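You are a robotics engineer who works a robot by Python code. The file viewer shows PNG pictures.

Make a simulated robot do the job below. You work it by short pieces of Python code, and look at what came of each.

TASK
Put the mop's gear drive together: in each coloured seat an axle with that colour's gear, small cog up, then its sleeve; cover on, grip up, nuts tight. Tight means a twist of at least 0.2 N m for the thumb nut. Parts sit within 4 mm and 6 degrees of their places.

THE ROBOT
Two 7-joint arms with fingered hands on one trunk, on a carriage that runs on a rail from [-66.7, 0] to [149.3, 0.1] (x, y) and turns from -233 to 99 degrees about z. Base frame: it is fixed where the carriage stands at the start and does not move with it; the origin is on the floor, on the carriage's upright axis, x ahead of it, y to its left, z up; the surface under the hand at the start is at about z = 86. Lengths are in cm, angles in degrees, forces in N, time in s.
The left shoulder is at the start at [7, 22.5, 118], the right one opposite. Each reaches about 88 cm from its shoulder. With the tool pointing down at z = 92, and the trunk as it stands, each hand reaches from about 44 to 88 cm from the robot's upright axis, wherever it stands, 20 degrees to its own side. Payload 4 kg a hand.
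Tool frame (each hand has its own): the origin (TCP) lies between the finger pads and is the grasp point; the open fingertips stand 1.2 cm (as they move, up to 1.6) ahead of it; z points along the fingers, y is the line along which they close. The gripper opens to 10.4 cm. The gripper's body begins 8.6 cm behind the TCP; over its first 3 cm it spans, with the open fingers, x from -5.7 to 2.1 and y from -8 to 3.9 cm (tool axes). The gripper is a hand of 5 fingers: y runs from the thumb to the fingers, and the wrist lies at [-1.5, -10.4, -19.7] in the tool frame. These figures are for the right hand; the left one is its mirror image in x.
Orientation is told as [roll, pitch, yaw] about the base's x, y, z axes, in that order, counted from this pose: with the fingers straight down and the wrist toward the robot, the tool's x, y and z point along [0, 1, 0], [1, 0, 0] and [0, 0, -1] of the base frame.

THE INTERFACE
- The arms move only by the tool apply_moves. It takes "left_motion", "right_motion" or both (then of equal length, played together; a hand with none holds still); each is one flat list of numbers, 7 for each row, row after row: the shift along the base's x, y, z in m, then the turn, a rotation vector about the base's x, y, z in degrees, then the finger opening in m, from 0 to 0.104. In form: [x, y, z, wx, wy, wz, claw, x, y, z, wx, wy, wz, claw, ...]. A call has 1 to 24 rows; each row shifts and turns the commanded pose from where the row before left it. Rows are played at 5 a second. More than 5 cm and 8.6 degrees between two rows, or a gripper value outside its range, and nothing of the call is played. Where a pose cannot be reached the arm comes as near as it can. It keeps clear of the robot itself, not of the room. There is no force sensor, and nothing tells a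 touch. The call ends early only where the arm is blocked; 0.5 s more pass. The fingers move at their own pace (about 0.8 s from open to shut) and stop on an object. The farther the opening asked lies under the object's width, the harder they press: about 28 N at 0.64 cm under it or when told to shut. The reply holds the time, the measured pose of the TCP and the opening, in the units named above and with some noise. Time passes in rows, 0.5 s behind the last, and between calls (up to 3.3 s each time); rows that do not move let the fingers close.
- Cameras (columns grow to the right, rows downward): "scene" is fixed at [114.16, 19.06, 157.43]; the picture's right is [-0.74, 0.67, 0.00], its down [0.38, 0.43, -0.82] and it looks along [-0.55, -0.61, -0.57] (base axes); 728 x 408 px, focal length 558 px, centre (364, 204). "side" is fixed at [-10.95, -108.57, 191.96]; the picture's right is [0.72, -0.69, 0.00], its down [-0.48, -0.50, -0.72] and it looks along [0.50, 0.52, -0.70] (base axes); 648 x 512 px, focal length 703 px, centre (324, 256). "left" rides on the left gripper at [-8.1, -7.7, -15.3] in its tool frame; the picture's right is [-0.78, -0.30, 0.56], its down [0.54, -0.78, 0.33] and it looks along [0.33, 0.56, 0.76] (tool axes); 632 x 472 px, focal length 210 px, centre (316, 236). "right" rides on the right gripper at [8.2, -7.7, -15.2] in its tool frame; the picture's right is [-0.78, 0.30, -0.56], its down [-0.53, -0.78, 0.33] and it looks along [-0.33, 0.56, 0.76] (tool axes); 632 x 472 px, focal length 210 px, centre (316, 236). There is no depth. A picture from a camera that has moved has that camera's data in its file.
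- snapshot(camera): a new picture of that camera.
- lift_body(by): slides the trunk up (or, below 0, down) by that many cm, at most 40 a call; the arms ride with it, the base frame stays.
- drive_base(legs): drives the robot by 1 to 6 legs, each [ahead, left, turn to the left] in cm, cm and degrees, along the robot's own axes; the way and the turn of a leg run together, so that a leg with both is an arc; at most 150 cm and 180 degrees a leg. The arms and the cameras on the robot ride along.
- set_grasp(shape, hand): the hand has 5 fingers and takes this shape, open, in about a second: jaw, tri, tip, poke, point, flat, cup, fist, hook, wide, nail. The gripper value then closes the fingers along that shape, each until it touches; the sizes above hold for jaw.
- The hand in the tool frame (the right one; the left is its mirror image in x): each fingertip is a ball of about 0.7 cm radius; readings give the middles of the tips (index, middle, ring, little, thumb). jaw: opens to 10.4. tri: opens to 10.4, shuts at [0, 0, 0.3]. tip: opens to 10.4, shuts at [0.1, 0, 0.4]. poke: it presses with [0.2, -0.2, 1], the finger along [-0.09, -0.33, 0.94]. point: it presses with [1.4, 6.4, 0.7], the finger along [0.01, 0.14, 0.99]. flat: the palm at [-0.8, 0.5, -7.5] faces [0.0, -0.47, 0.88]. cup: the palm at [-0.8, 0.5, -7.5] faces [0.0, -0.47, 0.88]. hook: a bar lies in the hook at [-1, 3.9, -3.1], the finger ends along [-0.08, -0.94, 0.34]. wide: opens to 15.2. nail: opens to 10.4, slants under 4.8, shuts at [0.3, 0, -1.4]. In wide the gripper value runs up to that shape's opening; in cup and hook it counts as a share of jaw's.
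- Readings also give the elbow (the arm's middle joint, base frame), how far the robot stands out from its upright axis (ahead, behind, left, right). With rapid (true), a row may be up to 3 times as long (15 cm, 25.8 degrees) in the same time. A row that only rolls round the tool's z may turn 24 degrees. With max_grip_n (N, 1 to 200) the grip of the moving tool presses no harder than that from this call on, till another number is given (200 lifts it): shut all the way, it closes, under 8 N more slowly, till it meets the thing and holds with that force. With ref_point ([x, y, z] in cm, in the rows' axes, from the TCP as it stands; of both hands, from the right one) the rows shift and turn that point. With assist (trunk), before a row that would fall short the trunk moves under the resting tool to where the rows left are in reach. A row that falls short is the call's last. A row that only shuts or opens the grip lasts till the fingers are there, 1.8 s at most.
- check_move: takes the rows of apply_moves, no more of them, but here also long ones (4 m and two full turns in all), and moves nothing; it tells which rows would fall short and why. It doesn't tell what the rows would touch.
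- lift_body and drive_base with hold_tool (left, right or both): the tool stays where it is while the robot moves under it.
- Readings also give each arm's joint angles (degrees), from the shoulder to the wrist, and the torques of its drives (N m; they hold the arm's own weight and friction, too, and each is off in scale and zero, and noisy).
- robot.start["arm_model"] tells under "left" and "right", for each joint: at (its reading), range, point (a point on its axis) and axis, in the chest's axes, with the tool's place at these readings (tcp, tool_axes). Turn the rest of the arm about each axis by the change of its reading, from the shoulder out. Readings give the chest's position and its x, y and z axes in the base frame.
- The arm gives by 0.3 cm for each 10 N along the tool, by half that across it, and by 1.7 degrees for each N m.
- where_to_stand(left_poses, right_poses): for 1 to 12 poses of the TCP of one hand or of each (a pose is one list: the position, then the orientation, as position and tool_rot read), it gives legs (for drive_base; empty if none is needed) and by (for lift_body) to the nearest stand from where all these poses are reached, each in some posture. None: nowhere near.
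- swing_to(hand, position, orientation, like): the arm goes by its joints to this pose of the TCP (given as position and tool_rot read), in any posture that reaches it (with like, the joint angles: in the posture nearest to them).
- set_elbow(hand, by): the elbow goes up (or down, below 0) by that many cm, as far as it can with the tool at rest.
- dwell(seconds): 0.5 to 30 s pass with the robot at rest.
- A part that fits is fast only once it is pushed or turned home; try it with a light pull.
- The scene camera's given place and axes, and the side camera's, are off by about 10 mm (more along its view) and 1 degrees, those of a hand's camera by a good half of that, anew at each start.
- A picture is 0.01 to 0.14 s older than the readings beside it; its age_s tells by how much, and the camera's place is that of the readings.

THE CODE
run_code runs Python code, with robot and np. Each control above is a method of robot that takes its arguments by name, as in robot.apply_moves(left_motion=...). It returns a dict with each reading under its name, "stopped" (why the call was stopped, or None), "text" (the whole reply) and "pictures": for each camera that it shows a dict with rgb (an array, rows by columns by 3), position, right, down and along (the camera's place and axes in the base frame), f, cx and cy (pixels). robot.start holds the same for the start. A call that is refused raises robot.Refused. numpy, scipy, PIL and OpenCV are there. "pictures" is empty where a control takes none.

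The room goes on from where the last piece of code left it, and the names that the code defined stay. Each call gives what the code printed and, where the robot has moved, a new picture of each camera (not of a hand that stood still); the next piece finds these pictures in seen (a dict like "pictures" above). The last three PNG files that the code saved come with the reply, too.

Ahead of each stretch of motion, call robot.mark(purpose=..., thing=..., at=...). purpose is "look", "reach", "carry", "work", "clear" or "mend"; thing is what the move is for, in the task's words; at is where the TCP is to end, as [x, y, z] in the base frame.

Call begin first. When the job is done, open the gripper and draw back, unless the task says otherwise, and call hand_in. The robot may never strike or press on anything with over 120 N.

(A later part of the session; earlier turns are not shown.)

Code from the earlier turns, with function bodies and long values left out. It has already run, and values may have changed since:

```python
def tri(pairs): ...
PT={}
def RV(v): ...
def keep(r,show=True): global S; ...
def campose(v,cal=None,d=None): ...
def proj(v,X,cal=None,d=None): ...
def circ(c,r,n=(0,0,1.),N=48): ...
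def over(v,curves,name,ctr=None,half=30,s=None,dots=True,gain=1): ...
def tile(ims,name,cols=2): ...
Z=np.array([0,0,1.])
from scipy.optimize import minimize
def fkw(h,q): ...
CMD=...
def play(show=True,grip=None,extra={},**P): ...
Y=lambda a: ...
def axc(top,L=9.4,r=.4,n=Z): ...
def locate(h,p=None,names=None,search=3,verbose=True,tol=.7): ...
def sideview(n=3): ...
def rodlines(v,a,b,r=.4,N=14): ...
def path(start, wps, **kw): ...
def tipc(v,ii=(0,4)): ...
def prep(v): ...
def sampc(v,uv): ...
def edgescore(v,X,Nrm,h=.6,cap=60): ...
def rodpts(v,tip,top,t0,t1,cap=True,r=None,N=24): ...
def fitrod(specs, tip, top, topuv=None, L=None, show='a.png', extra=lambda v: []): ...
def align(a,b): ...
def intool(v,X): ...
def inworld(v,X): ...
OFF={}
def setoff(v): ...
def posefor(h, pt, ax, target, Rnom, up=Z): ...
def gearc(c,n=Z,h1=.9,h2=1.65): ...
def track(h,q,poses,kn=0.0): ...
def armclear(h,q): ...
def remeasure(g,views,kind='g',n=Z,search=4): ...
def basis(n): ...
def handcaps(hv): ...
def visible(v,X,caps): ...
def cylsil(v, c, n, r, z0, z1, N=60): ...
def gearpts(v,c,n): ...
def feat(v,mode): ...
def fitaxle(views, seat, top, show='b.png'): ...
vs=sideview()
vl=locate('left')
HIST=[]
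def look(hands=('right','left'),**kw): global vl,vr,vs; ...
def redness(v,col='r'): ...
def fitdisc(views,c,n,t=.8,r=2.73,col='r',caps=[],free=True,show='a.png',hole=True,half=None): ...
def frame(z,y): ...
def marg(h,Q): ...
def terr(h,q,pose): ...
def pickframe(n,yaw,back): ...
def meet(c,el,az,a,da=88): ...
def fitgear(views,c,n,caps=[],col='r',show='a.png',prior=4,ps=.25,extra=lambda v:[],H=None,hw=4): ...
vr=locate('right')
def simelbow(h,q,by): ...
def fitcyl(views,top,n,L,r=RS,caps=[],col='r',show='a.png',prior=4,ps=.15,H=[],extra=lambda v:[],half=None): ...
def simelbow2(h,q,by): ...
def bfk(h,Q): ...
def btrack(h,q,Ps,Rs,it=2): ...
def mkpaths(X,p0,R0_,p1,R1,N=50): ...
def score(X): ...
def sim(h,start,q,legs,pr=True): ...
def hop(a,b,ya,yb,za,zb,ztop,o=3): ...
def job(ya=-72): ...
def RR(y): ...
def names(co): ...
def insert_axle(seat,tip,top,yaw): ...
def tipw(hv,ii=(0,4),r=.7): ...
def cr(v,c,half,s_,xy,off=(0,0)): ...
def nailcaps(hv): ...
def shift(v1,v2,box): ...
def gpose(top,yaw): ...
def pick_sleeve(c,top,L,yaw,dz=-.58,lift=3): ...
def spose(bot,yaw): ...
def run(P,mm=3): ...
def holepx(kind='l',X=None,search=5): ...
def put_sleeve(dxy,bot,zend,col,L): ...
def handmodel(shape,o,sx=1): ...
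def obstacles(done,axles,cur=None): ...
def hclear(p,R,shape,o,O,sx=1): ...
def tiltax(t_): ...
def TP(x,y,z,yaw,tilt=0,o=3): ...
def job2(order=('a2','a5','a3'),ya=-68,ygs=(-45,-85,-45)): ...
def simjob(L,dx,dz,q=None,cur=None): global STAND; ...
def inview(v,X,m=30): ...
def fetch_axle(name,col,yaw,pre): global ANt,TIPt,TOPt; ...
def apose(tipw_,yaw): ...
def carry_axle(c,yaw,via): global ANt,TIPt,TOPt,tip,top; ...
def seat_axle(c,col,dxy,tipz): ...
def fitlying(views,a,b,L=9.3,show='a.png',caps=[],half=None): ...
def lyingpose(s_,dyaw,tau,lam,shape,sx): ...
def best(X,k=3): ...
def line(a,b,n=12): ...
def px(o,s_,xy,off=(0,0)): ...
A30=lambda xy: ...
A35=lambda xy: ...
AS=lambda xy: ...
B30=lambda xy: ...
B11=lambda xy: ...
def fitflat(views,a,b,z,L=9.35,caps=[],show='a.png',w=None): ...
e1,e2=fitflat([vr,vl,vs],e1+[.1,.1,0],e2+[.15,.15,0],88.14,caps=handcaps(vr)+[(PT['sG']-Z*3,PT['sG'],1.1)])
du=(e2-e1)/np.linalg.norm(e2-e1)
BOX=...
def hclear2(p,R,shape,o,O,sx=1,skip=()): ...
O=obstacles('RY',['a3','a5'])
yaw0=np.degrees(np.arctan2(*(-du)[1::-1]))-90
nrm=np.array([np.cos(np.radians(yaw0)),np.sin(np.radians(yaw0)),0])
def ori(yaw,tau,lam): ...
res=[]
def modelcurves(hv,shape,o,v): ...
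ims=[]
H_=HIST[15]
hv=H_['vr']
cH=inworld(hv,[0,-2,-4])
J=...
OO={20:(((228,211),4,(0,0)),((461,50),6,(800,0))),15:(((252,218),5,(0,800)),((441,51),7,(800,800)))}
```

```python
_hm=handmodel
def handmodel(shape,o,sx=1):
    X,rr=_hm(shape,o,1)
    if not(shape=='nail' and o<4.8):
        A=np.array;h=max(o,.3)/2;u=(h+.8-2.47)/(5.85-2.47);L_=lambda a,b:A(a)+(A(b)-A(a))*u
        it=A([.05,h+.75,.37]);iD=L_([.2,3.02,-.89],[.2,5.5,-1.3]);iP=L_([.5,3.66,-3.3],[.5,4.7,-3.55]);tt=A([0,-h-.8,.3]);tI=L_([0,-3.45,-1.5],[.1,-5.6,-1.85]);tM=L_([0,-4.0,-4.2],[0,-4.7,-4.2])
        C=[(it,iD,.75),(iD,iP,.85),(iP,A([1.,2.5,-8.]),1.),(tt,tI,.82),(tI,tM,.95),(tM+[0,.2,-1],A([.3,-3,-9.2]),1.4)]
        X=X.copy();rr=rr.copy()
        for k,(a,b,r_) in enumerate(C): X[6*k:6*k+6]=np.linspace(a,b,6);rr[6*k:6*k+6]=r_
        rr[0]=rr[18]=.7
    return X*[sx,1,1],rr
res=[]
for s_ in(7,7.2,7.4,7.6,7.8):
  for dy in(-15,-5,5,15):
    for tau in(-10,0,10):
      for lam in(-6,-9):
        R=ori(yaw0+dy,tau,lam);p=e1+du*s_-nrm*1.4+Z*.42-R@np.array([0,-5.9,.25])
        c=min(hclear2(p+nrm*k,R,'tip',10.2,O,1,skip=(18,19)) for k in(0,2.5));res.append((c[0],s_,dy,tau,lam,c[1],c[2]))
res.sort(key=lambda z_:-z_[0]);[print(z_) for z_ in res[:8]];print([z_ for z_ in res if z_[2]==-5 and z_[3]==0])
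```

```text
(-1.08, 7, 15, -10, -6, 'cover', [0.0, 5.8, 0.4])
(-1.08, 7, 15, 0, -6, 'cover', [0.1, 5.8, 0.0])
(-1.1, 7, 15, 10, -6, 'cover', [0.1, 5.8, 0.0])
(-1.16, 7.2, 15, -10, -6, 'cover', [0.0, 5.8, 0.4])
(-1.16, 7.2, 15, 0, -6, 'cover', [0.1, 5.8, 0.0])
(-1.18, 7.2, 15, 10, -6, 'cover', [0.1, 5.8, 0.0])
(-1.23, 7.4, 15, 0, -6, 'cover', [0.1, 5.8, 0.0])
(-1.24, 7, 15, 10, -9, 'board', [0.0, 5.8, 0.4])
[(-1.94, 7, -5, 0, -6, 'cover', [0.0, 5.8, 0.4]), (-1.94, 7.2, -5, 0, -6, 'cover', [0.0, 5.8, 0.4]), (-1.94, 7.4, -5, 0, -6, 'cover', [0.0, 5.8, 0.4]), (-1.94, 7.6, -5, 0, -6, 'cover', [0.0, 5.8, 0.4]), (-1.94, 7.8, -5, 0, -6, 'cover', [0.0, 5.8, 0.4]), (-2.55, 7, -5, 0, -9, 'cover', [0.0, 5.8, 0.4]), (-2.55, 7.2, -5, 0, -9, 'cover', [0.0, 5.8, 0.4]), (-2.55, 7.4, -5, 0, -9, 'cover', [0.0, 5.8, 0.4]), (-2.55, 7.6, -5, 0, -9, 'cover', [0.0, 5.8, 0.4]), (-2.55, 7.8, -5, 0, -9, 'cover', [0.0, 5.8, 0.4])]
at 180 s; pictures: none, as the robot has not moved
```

```python
def ori(yaw,tau,lam):
    R_=Y(yaw);ax_=R_[:,0].copy();R_=RV(R_[:,1]*tau)@R_;return RV(ax_*lam)@R_
print(ori(-67,0,20)[:,2])
res=[]
for s_ in(7,7.2,7.4,7.6,7.8):
  for dy in(-15,-5,5,15):
    for tau in(-10,0,10):
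      for lam in(-4,-6,-9):
        R=ori(yaw0+dy,tau,lam);p=e1+du*s_-nrm*1.4+Z*.42-R@np.array([0,-5.9,.25])
        c=min(hclear2(p+nrm*k,R,'tip',10.2,O,1,skip=(18,19)) for k in(0,2.5));res.append((c[0],s_,dy,tau,lam,c[1],c[2]))
res.sort(key=lambda z_:-z_[0]);[print(z_) for z_ in res[:8]]
res=[]
for s_ in(6.6,7,7.4,7.8,8.2,8.6):
  for dy in(-20,-10,0,10,20):
    for tau in(-10,0,10,20,30):
      for lam in(6,12,18):
            o_=1.2;R=ori(yaw0+dy,tau,lam);th_=np.array([0,-o_/2-.8,.3]);p=e1+du*s_-nrm*1.3+Z*.42-R@th_
            idx=p+R@np.array([.05,o_/2+.75,.37])
            if idx[2]<87.9 or (idx[1]>-49.05 and idx[2]<88.5): continue
            c=hclear2(p,R,'tip',o_,O,1,skip=(0,1,18,19));res.append((c[0],s_,dy,tau,lam,c[1],c[2]))
res.sort(key=lambda z_:-z_[0]);[print(z_) for z_ in res[:6]];
```

```text
[-0.13  0.31 -0.94]
(0.52, 7.4, -5, 0, -6, 'cover', [0.0, 5.8, 0.4])
(0.49, 7.8, -15, -10, -6, 'sW', [0.0, -4.5, -5.2])
(0.48, 7.4, -15, 0, -6, 'pFR', [0.0, -4.5, -5.2])
(0.44, 7.6, -5, 0, -6, 'pFR', [0.0, -4.5, -5.2])
(0.43, 7.4, -5, 0, -9, 'pFRs', [-1.5, -6.5, -14.5])
(0.41, 7.4, -15, 0, -9, 'pFR', [0.0, -4.5, -5.2])
(0.39, 7.2, -15, 0, -6, 'sW', [0.1, -5.6, -1.9])
(0.38, 7.2, -5, 0, -6, 'sW', [0.1, -5.6, -1.9])
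(0.19, 7.8, -20, 0, 12, 'pFR', [0.1, -3.3, -6.8])
(0.15, 8.2, 0, -10, 6, 'sW', [0.0, -3.6, -5.2])
(-0.01, 8.2, -10, -10, 12, 'sW', [0.0, -3.6, -5.2])
(-0.02, 7.8, -10, 0, 6, 'pFRs', [-1.7, -1.2, -10.8])
(-0.1, 8.2, -20, -10, 12, 'sW', [0.0, -3.6, -5.2])
(-0.1, 8.6, -20, -10, 6, 'pFR', [-0.0, -1.7, -0.0])
at 180 s; pictures: none, as the robot has not moved
```

```python
OFF['right']=(np.array([.03,.02,-.05]),np.eye(3))
Rp=ori(yaw0-8,0,-7);THt=np.array([0,-5.9,.22]);spot=e1+du*7.4-nrm*1.42+Z*.44
pp=spot-Rp@THt-OFF['right'][0];print(spot,pp)
robot.mark(purpose='mend',thing='fallen axle',at=list(pp))
P=path(CMD['right'],[(pp+[.6,0,8.2],Rp,10.4),(pp+Z*3,Rp,10.4)],vmax=2.4,acc=1.1,rnd=2)
print([hclear2(p,R,'tip',o_,O)[:2] for p,R,_ in P for o_ in(10.2,)])
if min(hclear2(p,R,'tip',10.2,O)[0] for p,R,_ in P)>.3 and run(P):
    look();T_=S['right_fingertips'];print('thumb',inworld(vr,T_[4])-spot,'index',inworld(vr,T_[0]))
    ex=tipw(vr);tile([over(v,ex(v)+[circ(spot,.7,N=16),line(e1,e2)],None,ctr=spot+Z*1.5,half=h_,gain=1.6) for v,h_ in((vr,80),(vl,40),(vs,33))],'a.png')
```

```text
[ 57.03 -46.15  88.58] [ 58.52 -51.79  89.57]
[(3.51, 'sB'), (3.04, 'sB'), (2.99, 'sW'), (2.34, 'sW'), (2.38, 'sW'), (1.54, 'pFR'), (0.73, 'sW'), (0.7, 'sW'), (0.59, 'sW')]
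9 [ 55.  55. -95. 108.  11. -43.  75.] marg 21.7 j2 57 clear 3.1 every row is in reach
t 182.4 right pos [ 58.47 -51.81  92.49] err [-0.05 -0.02 -0.08] rot [0.1, -7.0, -74.8] rerr [ 0.03 -0.1   0.15] open 9.37 
  tips [[-0.06, 5.55, 0.4], [-0.91, -0.39, -4.74], [-2.48, -0.69, -5.47], [-3.55, -0.8, -6.16], [0.0, -5.88, 0.13]] 
  q [54.5, 55.1, -93.6, 108.1, 11.9, -42.6, 74.0] tau [13.37, 5.58, 6.12, 2.37, -0.3, 0.24, 0.15]
right kept ['cA', 'cB', 'cBl', 'cG', 'cR', 'gW', 'sG', 'sW'] rms 0.17 d [-0.07 -0.07 -0.04  0.09  0.01 -0.07]
  tool [ 58.47 -51.76  92.57] [ -0.01  -7.05 -74.77] off [-0.05  0.04 -0.  ] [-0.06 -0.    0.16]
left kept ['cA', 'cB', 'cBl', 'cG', 'cR', 'cY', 'gG', 'gW', 'lG', 'n1', 'sB', 'sG', 'sW'] rms 0.19 d [-0.01 -0.18 -0.05  0.07 -0.03  0.05]
  tool [106.49 -39.92 124.61] [-20.16  53.33 -94.24] off [0.05 0.14 0.04] [ 0.07 -0.07  0.07]
thumb [-0.09  0.    3.13] index [ 59.87 -57.14  92.85]
at 184 s; pictures: scene, right, side, a.png
```

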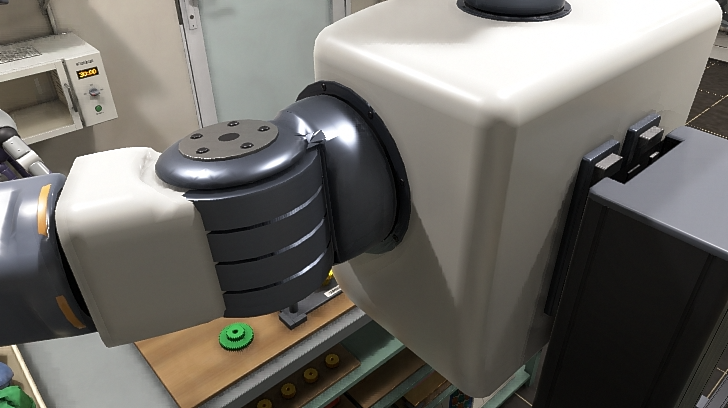

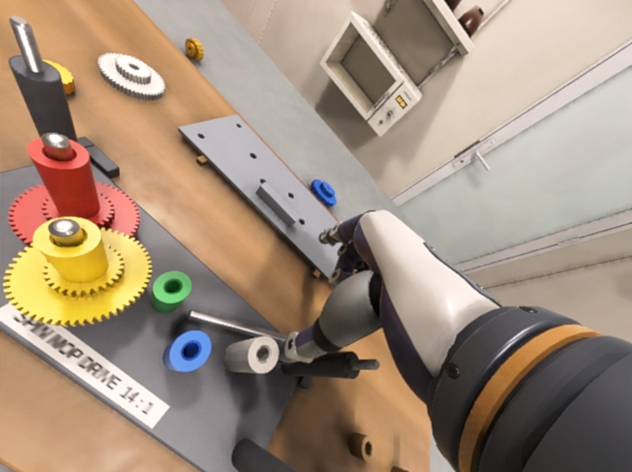

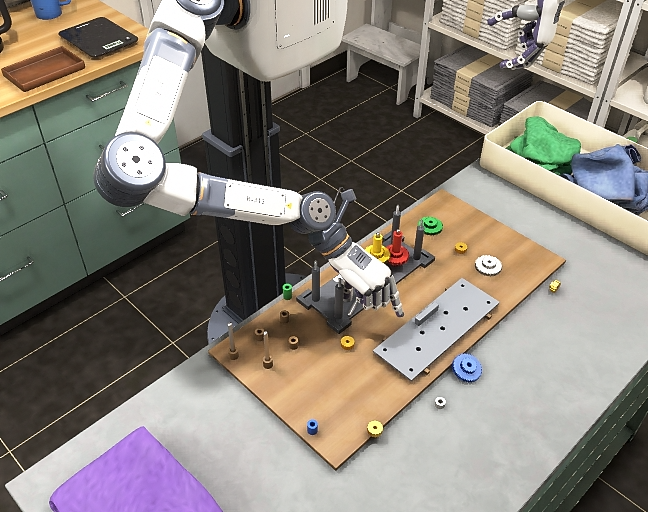

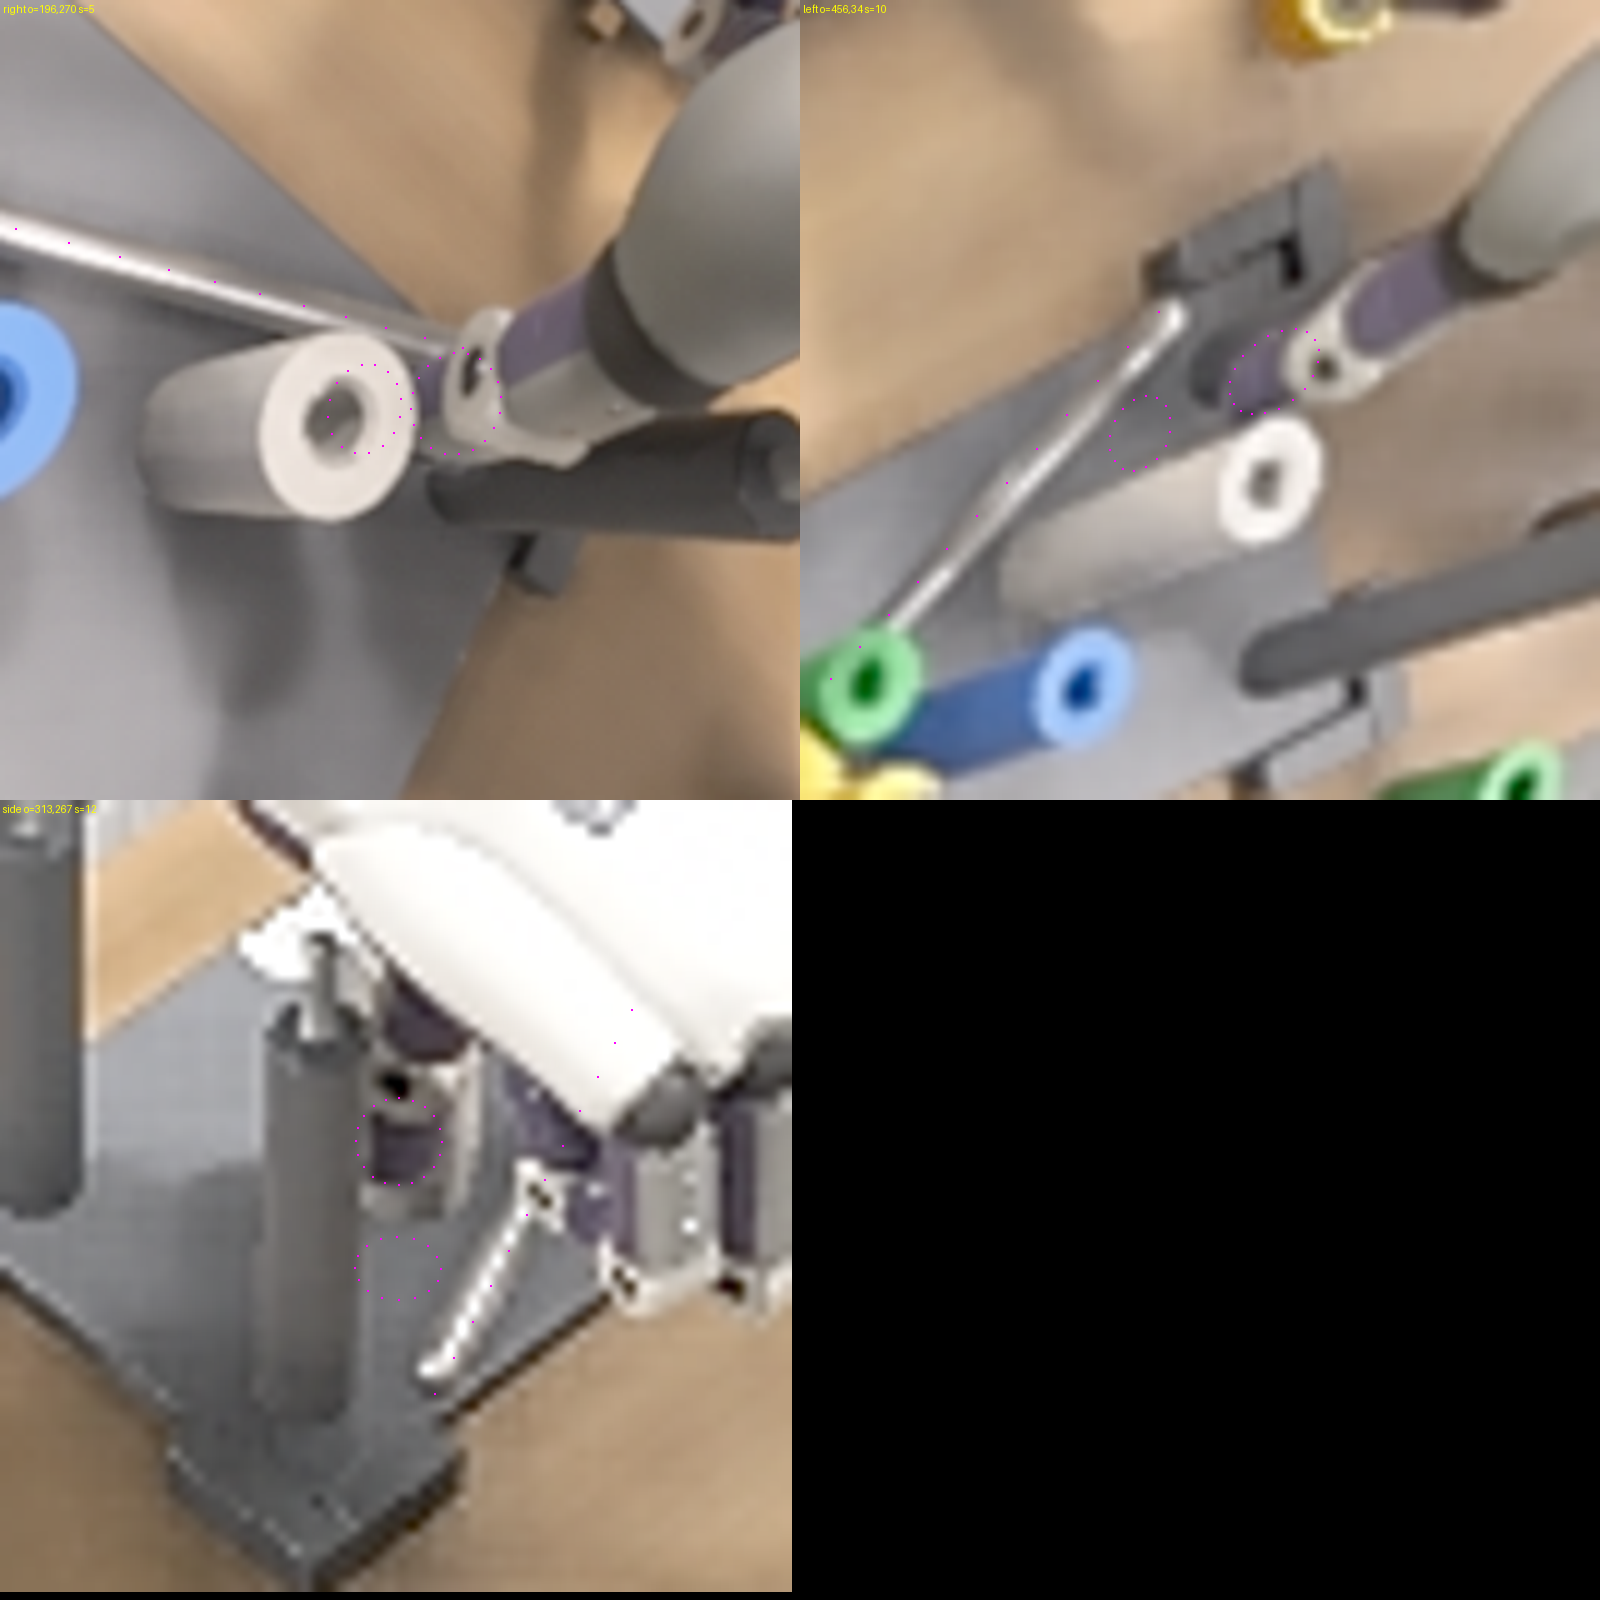

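```python
pc=CMD['right'][0];pd=pc+[.08,0,-3.13]
P=path(CMD['right'],[(pd,Rp,None)],vmax=1.,acc=.8)
P+=[(pd+nrm*k,Rp,10.4) for k in np.linspace(.3,1.35,5)]
play(right=P);look();T_=S['right_fingertips'];print('thumb',inworld(vr,T_[4]),'index',inworld(vr,T_[0]))
ex=tipw(vr);tile([over(v,ex(v)+[line(e1,e2)],None,ctr=(e1+e2)/2,half=h_,gain=1.7) for v,h_ in((vr,80),(vl,40),(vs,33))],'a.png')
```

```text
t 188.9 right pos [ 59.05 -53.06  89.63] err [-0.08 -0.02  0.19] rot [0.1, -7.0, -74.8] rerr [ 0.03 -0.1   0.15] open 9.15 
  tips [[-0.03, 5.67, 0.24], [-0.91, -0.39, -4.74], [-2.48, -0.69, -5.47], [-3.55, -0.8, -6.16], [0.12, -5.8, 0.15]] 
  q [52.5, 51.0, -94.0, 101.5, 9.2, -39.9, 75.8] tau [14.03, 5.83, 5.91, 1.94, -0.13, 0.12, 0.09]
right kept ['cA', 'cB', 'cBl', 'cG', 'cR', 'gW', 'sB', 'sG', 'sW'] rms 0.28 d [ 0.07  0.03 -0.06  0.13  0.11  0.16]
  tool [ 59.05 -52.95  89.54] [ -0.01  -6.98 -74.75] off [-0.07  0.08  0.11] [0.01 0.02 0.18]
left kept ['cA', 'cB', 'cBl', 'cG', 'cR', 'cY', 'gG', 'gW', 'lG', 'n1', 'sB', 'sG', 'sW'] rms 0.15 d [ 0.03 -0.04 -0.02 -0.01  0.02  0.03]
  tool [106.49 -39.91 124.63] [-20.17  53.36 -94.24] off [0.04 0.16 0.06] [ 0.1  -0.06  0.08]
thumb [ 57.66 -47.38  88.69] index [ 60.51 -58.42  89.99]
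at 191 s; pictures: scene, right, side, a.png
```

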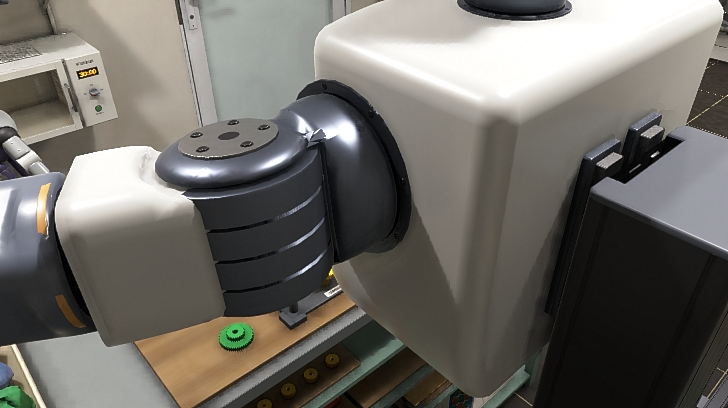

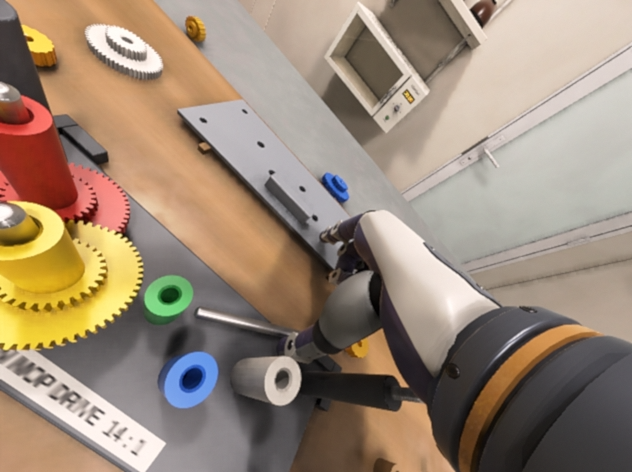

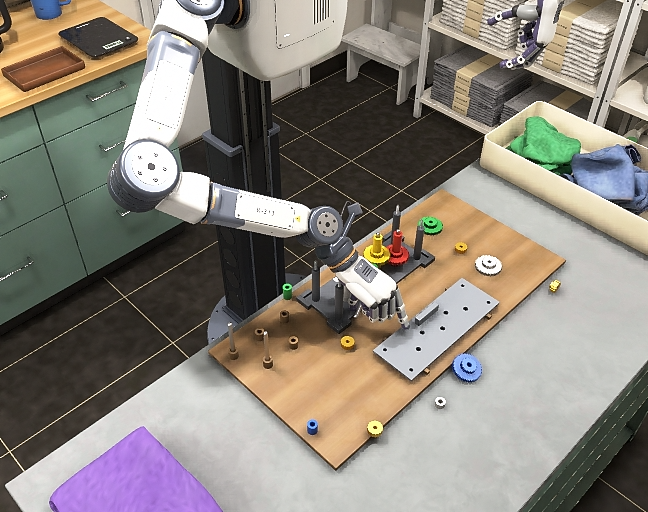

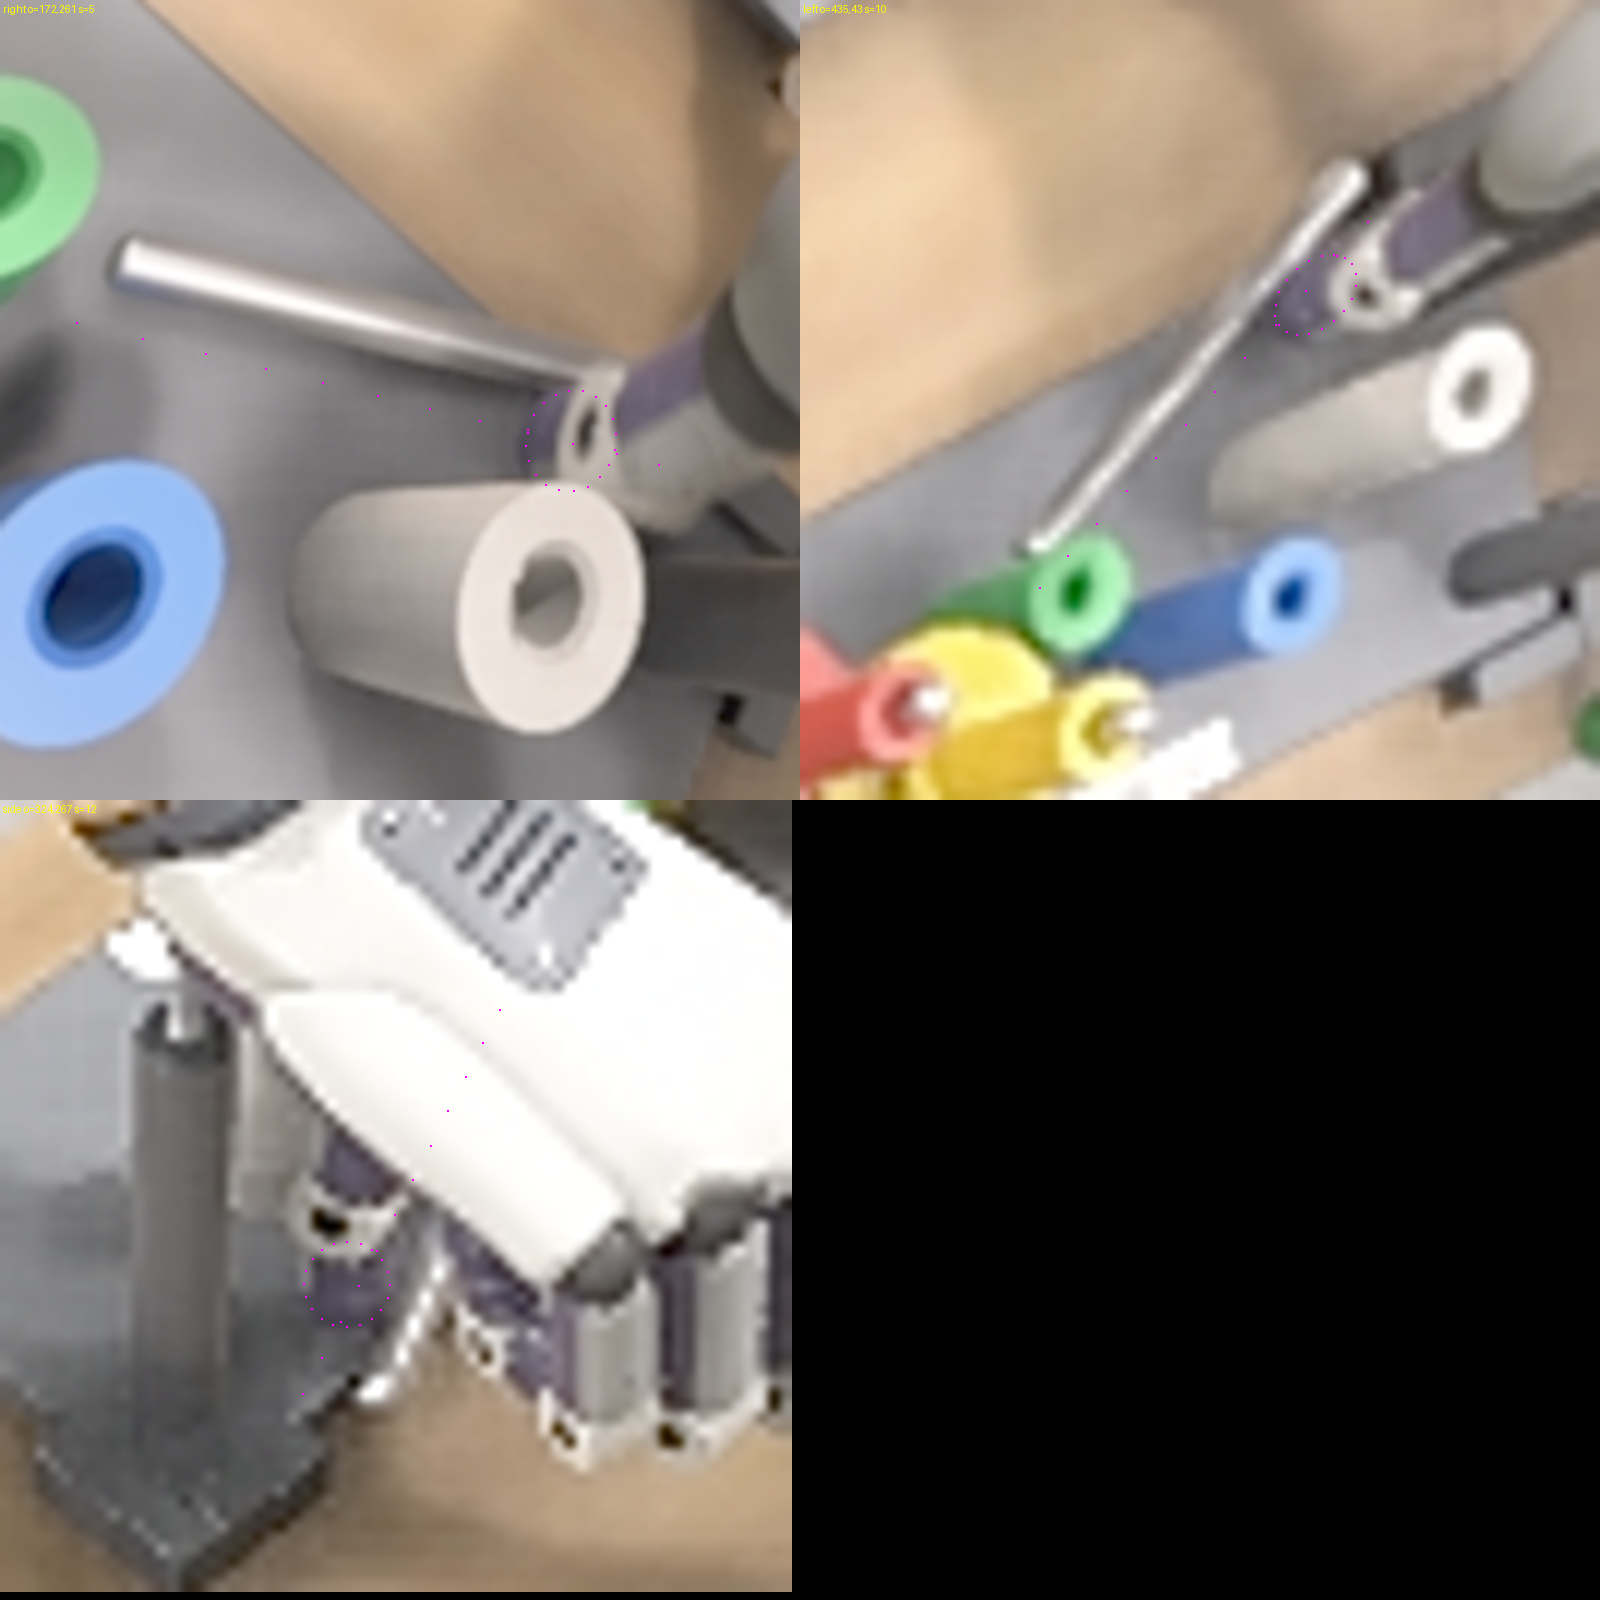

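```python
e1,e2=fitflat([vr,vl],e1+nrm*1.15,e2+nrm*1.15,88.14,caps=handcaps(vr)+[(PT['sG']-Z*3,PT['sG'],1.1)])
du=(e2-e1)/np.linalg.norm(e2-e1);yaw0=np.degrees(np.arctan2(*(-du)[1::-1]))-90;nrm=np.array([np.cos(np.radians(yaw0)),np.sin(np.radians(yaw0)),0])
PPt=np.array([.08,-.03,.34]);res=[]
for s_ in(7.2,7.6,8,8.4):
  for dy in(-10,0,10):
    for tau in(-10,0,10,20,30):
        R=ori(yaw0+dy,tau,17);p=e1+du*s_+Z*.08-R@PPt
        c=min(hclear2(p-R[:,2]*k,R,'tip',1.5,O,1,skip=(0,1,18,19)) for k in(0,1.5));res.append((c[0],s_,dy,tau,c[1],c[2]))
res.sort(key=lambda z_:-z_[0]);[print(z_) for z_ in res[:14]];print([z_ for z_ in res if z_[3]>=20][:5])
```

```text
[ 64.45 -45.38  88.14] [ 56.02 -49.42  88.14] angle 25.6 -147.03127886297108
(0.18, 7.2, -10, 0, 'board', [0.1, 1.8, -0.1])
(0.18, 7.2, 0, 0, 'board', [0.1, 1.8, -0.1])
(0.18, 7.2, 10, 0, 'board', [0.1, 1.8, -0.1])
(0.18, 7.6, -10, 0, 'board', [0.1, 1.8, -0.1])
(0.17, 7.2, 10, -10, 'board', [0.1, 1.8, -0.1])
(0.17, 7.6, -10, -10, 'board', [0.1, 1.8, -0.1])
(0.17, 7.6, 0, -10, 'board', [0.1, 1.8, -0.1])
(0.17, 7.6, 10, -10, 'board', [0.1, 1.8, -0.1])
(0.17, 8, -10, -10, 'board', [0.1, 1.8, -0.1])
(0.17, 8, 0, -10, 'board', [0.1, 1.8, -0.1])
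(0.17, 8.4, -10, -10, 'board', [0.1, 1.8, -0.1])
(0.16, 7.2, 0, -10, 'sW', [0.0, -3.6, -5.2])
(0.1, 7.6, 0, 0, 'pFR', [0.0, -3.6, -5.2])
(0.04, 8, -10, 0, 'pFR', [0.0, -3.6, -5.2])
[(-0.57, 7.2, 10, 20, 'pFR', [0.0, -3.8, -4.2]), (-0.59, 7.2, 10, 30, 'pFR', [-0.0, -3.4, -3.1]), (-0.6, 7.6, 10, 20, 'pFR', [-0.0, -3.6, -3.6]), (-0.6, 8.4, 10, 30, 'pFR', [-0.0, -2.9, -1.4]), (-0.61, 7.6, 10, 30, 'pFR', [-0.0, -3.2, -2.5])]
at 191 s; pictures: a.png
```

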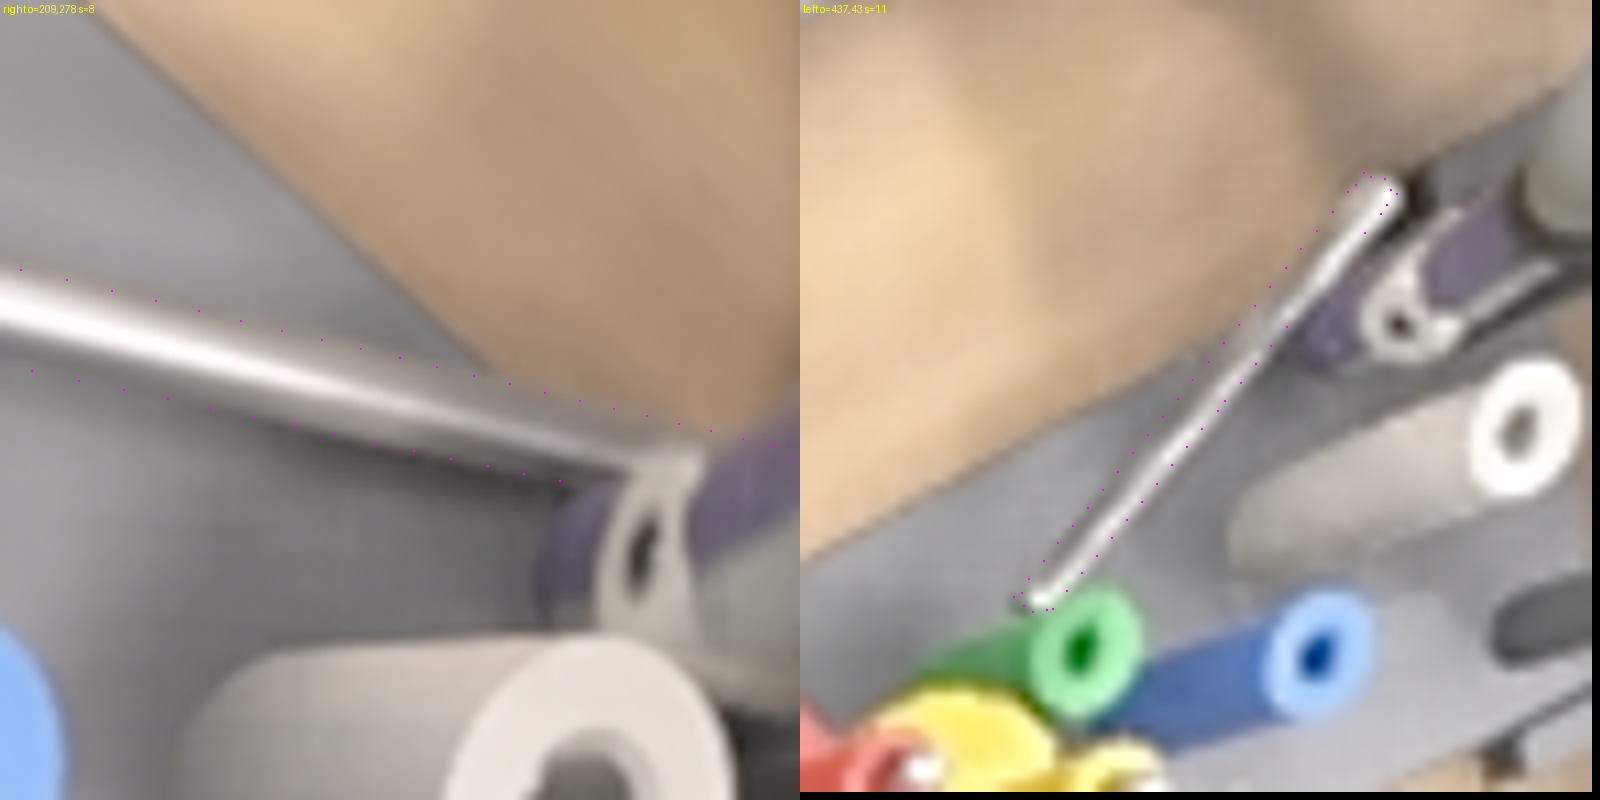

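```python
O=obstacles('RY',['a3','a5']);O['n2']=(*PT['n2'][:2],1.3,88.5);O['lG']=(*PT['lG'][:2],.9,90.1)
BOX['table']=(-50,150,-100,-31.5,85.95)
qn=np.array(S['right_joint angles'])
for name,X in(('G',PT['sG']),('a1',np.array([46.79,-39.36,88.95])),('a4',np.array([43.59,-45.36,88.95]))):
  for tau in(-45,-57,-90):
    out=[]
    for yy in range(-120,61,15):
        R=ori(yy,tau,0);p=np.array([X[0],X[1],X[2]+8.3-2.2])-R@PPt
        c=hclear2(p,R,'tip',1.5,O)
        if c[0]>.3:
            P=path(CMD['right'],[(CMD['right'][0]+Z*10,None,None),(p+Z*4,R,None),(p,R,None)]);Q=track('right',qn,P);er=np.linalg.norm(fkw('right',Q[-1])[0]-p)
            out.append('%d:c%.1f m%d%s a%.0f'%(yy,c[0],marg('right',Q),'!' if er>.1 else '',armclear('right',Q[-1])[0]))
    print(name,tau,out)
```

```text
G -45 ['-120:c0.9 m0 a6', '-105:c1.2 m0! a6', '-90:c1.8 m0! a6', '-75:c2.4 m0 a7', '-60:c2.9 m9 a9', '-45:c2.2 m14 a11', '-30:c1.5 m11 a12', '-15:c1.1 m11 a10', '0:c0.8 m14 a8', '15:c0.8 m19 a6', '30:c1.1 m14 a6', '45:c1.5 m14 a6', '60:c1.8 m18 a6']
G -57 ['-120:c0.6 m0 a4', '-105:c0.9 m0 a3', '-90:c1.4 m0! a4', '-75:c2.1 m0! a5', '-60:c2.0 m0 a7', '-45:c1.8 m13 a10', '-30:c1.1 m12 a12', '-15:c0.6 m11 a10', '0:c0.5 m13 a7', '15:c0.7 m18 a5', '30:c1.0 m23 a4', '45:c1.5 m25 a3', '60:c1.8 m26 a4']
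G -90 ['-45:c0.4 m0 a6']
a1 -45 ['-120:c0.9 m0! a4', '-105:c1.8 m0 a5', '-90:c1.4 m6 a6', '-75:c0.7 m10 a8', '-60:c0.8 m9 a9', '-45:c1.7 m9 a11', '-30:c2.0 m11 a11', '-15:c2.8 m15 a10', '0:c3.9 m18 a9', '15:c4.4 m23 a8', '30:c5.0 m25 a6', '45:c5.4 m26 a5', '60:c4.0 m25 a5']
a1 -57 ['-105:c0.5 m0! a4', '-60:c0.4 m10 a9', '-45:c1.2 m9 a10', '-30:c1.9 m11 a12', '-15:c2.9 m15 a11', '0:c4.0 m18 a9', '15:c4.5 m1 a8', '30:c5.1 m24 a5', '45:c4.5 m26 a4', '60:c3.5 m27 a3']
a1 -90 ['-45:c1.0 m10 a11', '-30:c1.9 m16 a13', '-15:c3.0 m17 a12', '0:c3.5 m18 a10', '15:c2.7 m20 a8']
a4 -45 ['-120:c3.0 m1 a3', '-105:c3.1 m8 a3', '-90:c3.0 m17 a3', '-75:c2.8 m18 a4', '-60:c3.6 m16 a6', '-45:c3.8 m17 a8', '-30:c3.8 m20 a7', '-15:c3.1 m23 a6', '0:c2.4 m25 a6', '15:c1.8 m27 a5', '30:c1.3 m21 a5', '45:c1.3 m20 a6', '60:c1.5 m20 a7']
a4 -57 ['-120:c1.2 m0! a1', '-105:c0.8 m0 a1', '-90:c0.9 m6 a1', '-75:c1.2 m18 a2', '-60:c1.8 m17 a4', '-45:c2.1 m17 a7', '-30:c3.3 m19 a7', '-15:c3.2 m21 a6', '0:c2.5 m24 a5', '15:c1.8 m26 a4', '30:c0.9 m27 a3', '45:c0.4 m28 a4', '60:c0.4 m27 a6']
a4 -90 ['-30:c1.0 m20 a4', '-15:c0.7 m21 a4']
at 191 s; pictures: none, as the robot has not moved
```

```python
setoff(vr);OFF['right']=(np.array([-.05,.06,.03]),np.eye(3))
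Rd=ori(yaw0-3,0,17);mid=e1+du*7.3+Z*.27
pd=mid-Rd@PPt-OFF['right'][0];pc=CMD['right'][0]
robot.mark(purpose='mend',thing='fallen axle',at=list(pd))
P=path(CMD['right'],[(pc+Z*1.8,Rp,None)],vmax=1.2,acc=1)
P+=path(list(P[-1]),[(pd-Rd[:,2]*2.2+nrm*.3,Rd,1.3)],vmax=1.5,wmax=5,acc=1)
print([(hclear2(p,R,'tip',o_,O)[:2]) for (p,R,_),o_ in zip(P,[10,10,10,8,5,3,1.5,1.3,1.3,1.3,1.3,1.3,1.3])])
if run(P):
    look();T_=S['right_fingertips'];a_,b_=inworld(vr,T_[4]),inworld(vr,T_[0]);print('thumb',a_,'index',b_,'mid-target',(a_+b_)/2-(mid-Rd[:,2]*2.2+nrm*.3))
    e1n,e2n=fitflat([vr,vl],e1,e2,88.14,caps=handcaps(vr)+[(PT['sG']-Z*3,PT['sG'],1.1)],show=None)
    ex=tipw(vr);tile([over(v,ex(v)+rodlines(v,e1,e2),None,ctr=mid+Z,half=h_,gain=1.7) for v,h_ in((vr,66),(vl,33),(vs,28))],'a.png')
```

```text
[(0.49, 'plate'), (1.28, 'sW'), (1.28, 'sW'), (1.47, 'pFR'), (1.47, 'pFR'), (1.43, 'pFR'), (1.38, 'pFR'), (1.26, 'pFR'), (1.14, 'pFR'), (1.1, 'pFR')]
10 [  70.   47. -106.   99.   54.  -47.   45.] marg 39.8 j2 52 clear 0.3 every row is in reach
at 191 s; pictures: scene, side
```

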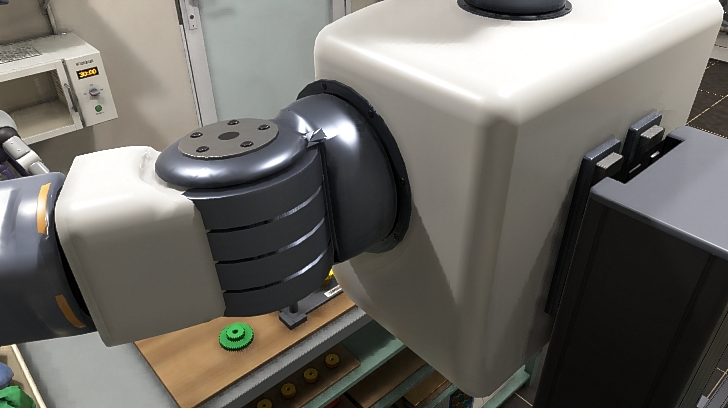

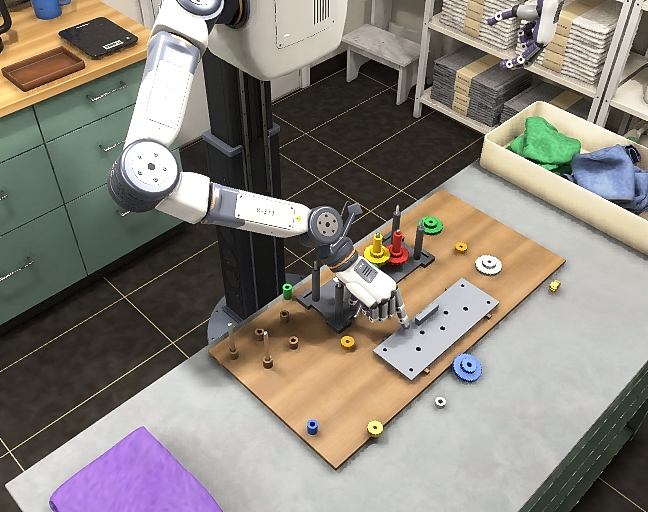

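```python
Q=track('right',S['right_joint angles'],P);cl=[armclear('right',q)[0] for q in Q];print(np.round(cl,1),armclear('right',S['right_joint angles']))
if np.argmin(cl)==0:
    play(right=P)
    look();T_=S['right_fingertips'];a_,b_=inworld(vr,T_[4]),inworld(vr,T_[0]);print('thumb',a_,'index',b_,'mid-target',(a_+b_)/2-(mid-Rd[:,2]*2.2+nrm*.3))
    e1n,e2n=fitflat([vr,vl],e1,e2,88.14,caps=handcaps(vr)+[(PT['sG']-Z*3,PT['sG'],1.1)],show=None)
    ex=tipw(vr);tile([over(v,ex(v)+rodlines(v,e1,e2),None,ctr=mid+Z,half=h_,gain=1.7) for v,h_ in((vr,66),(vl,33),(vs,28))],'a.png')
```

```text
[0.3 1.1 1.6 1.8 2.2 2.5 2.9 3.1 3.4 3.5] (np.float64(-0.07914875588352932), array([ 55.35, -44.85, 103.89]))
t 195.7 right pos [ 58.33 -49.55  90.85] err [0.06 0.06 0.05] rot [0.3, 16.9, -67.5] rerr [ 0.02 -0.3  -0.16] open 1.28 
  tips [[0.08, 1.33, 0.38], [-0.9, -0.36, -4.72], [-2.44, -0.77, -5.69], [-3.57, -0.95, -6.16], [-0.01, -1.47, 0.3]] 
  q [70.3, 47.4, -106.1, 98.6, 54.8, -47.1, 44.8] tau [16.22, 2.52, 6.41, 0.7, 0.0, 0.27, 0.16]
right kept ['cA', 'cB', 'cBl', 'cG', 'cR', 'cW', 'cY', 'lW', 'sB', 'sG', 'sW'] rms 0.20 d [ 0.01 -0.04 -0.02 -0.01 -0.01 -0.04]
  tool [ 58.24 -49.59  90.81] [  0.15  17.08 -67.5 ] off [-0.03  0.02  0.01] [ 0.13 -0.1  -0.11]
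left kept ['cA', 'cB', 'cBl', 'cG', 'cR', 'cY', 'gG', 'gW', 'lG', 'n1', 'sB', 'sG', 'sW'] rms 0.09 d [-0.05 -0.07  0.06 -0.04 -0.04 -0.09]
  tool [106.47 -39.93 124.62] [-20.14  53.36 -94.21] off [0.02 0.13 0.05] [ 0.11 -0.08  0.07]
thumb [ 57.66 -48.21  90.96] index [ 58.76 -50.63  90.06] mid-target [-0.03 -0.02 -0.01]
[ 64.4  -45.6   88.14] [ 55.86 -49.4   88.14] angle 24.0 -150.09881216208692
at 196 s; pictures: scene, right, side, a.png
```

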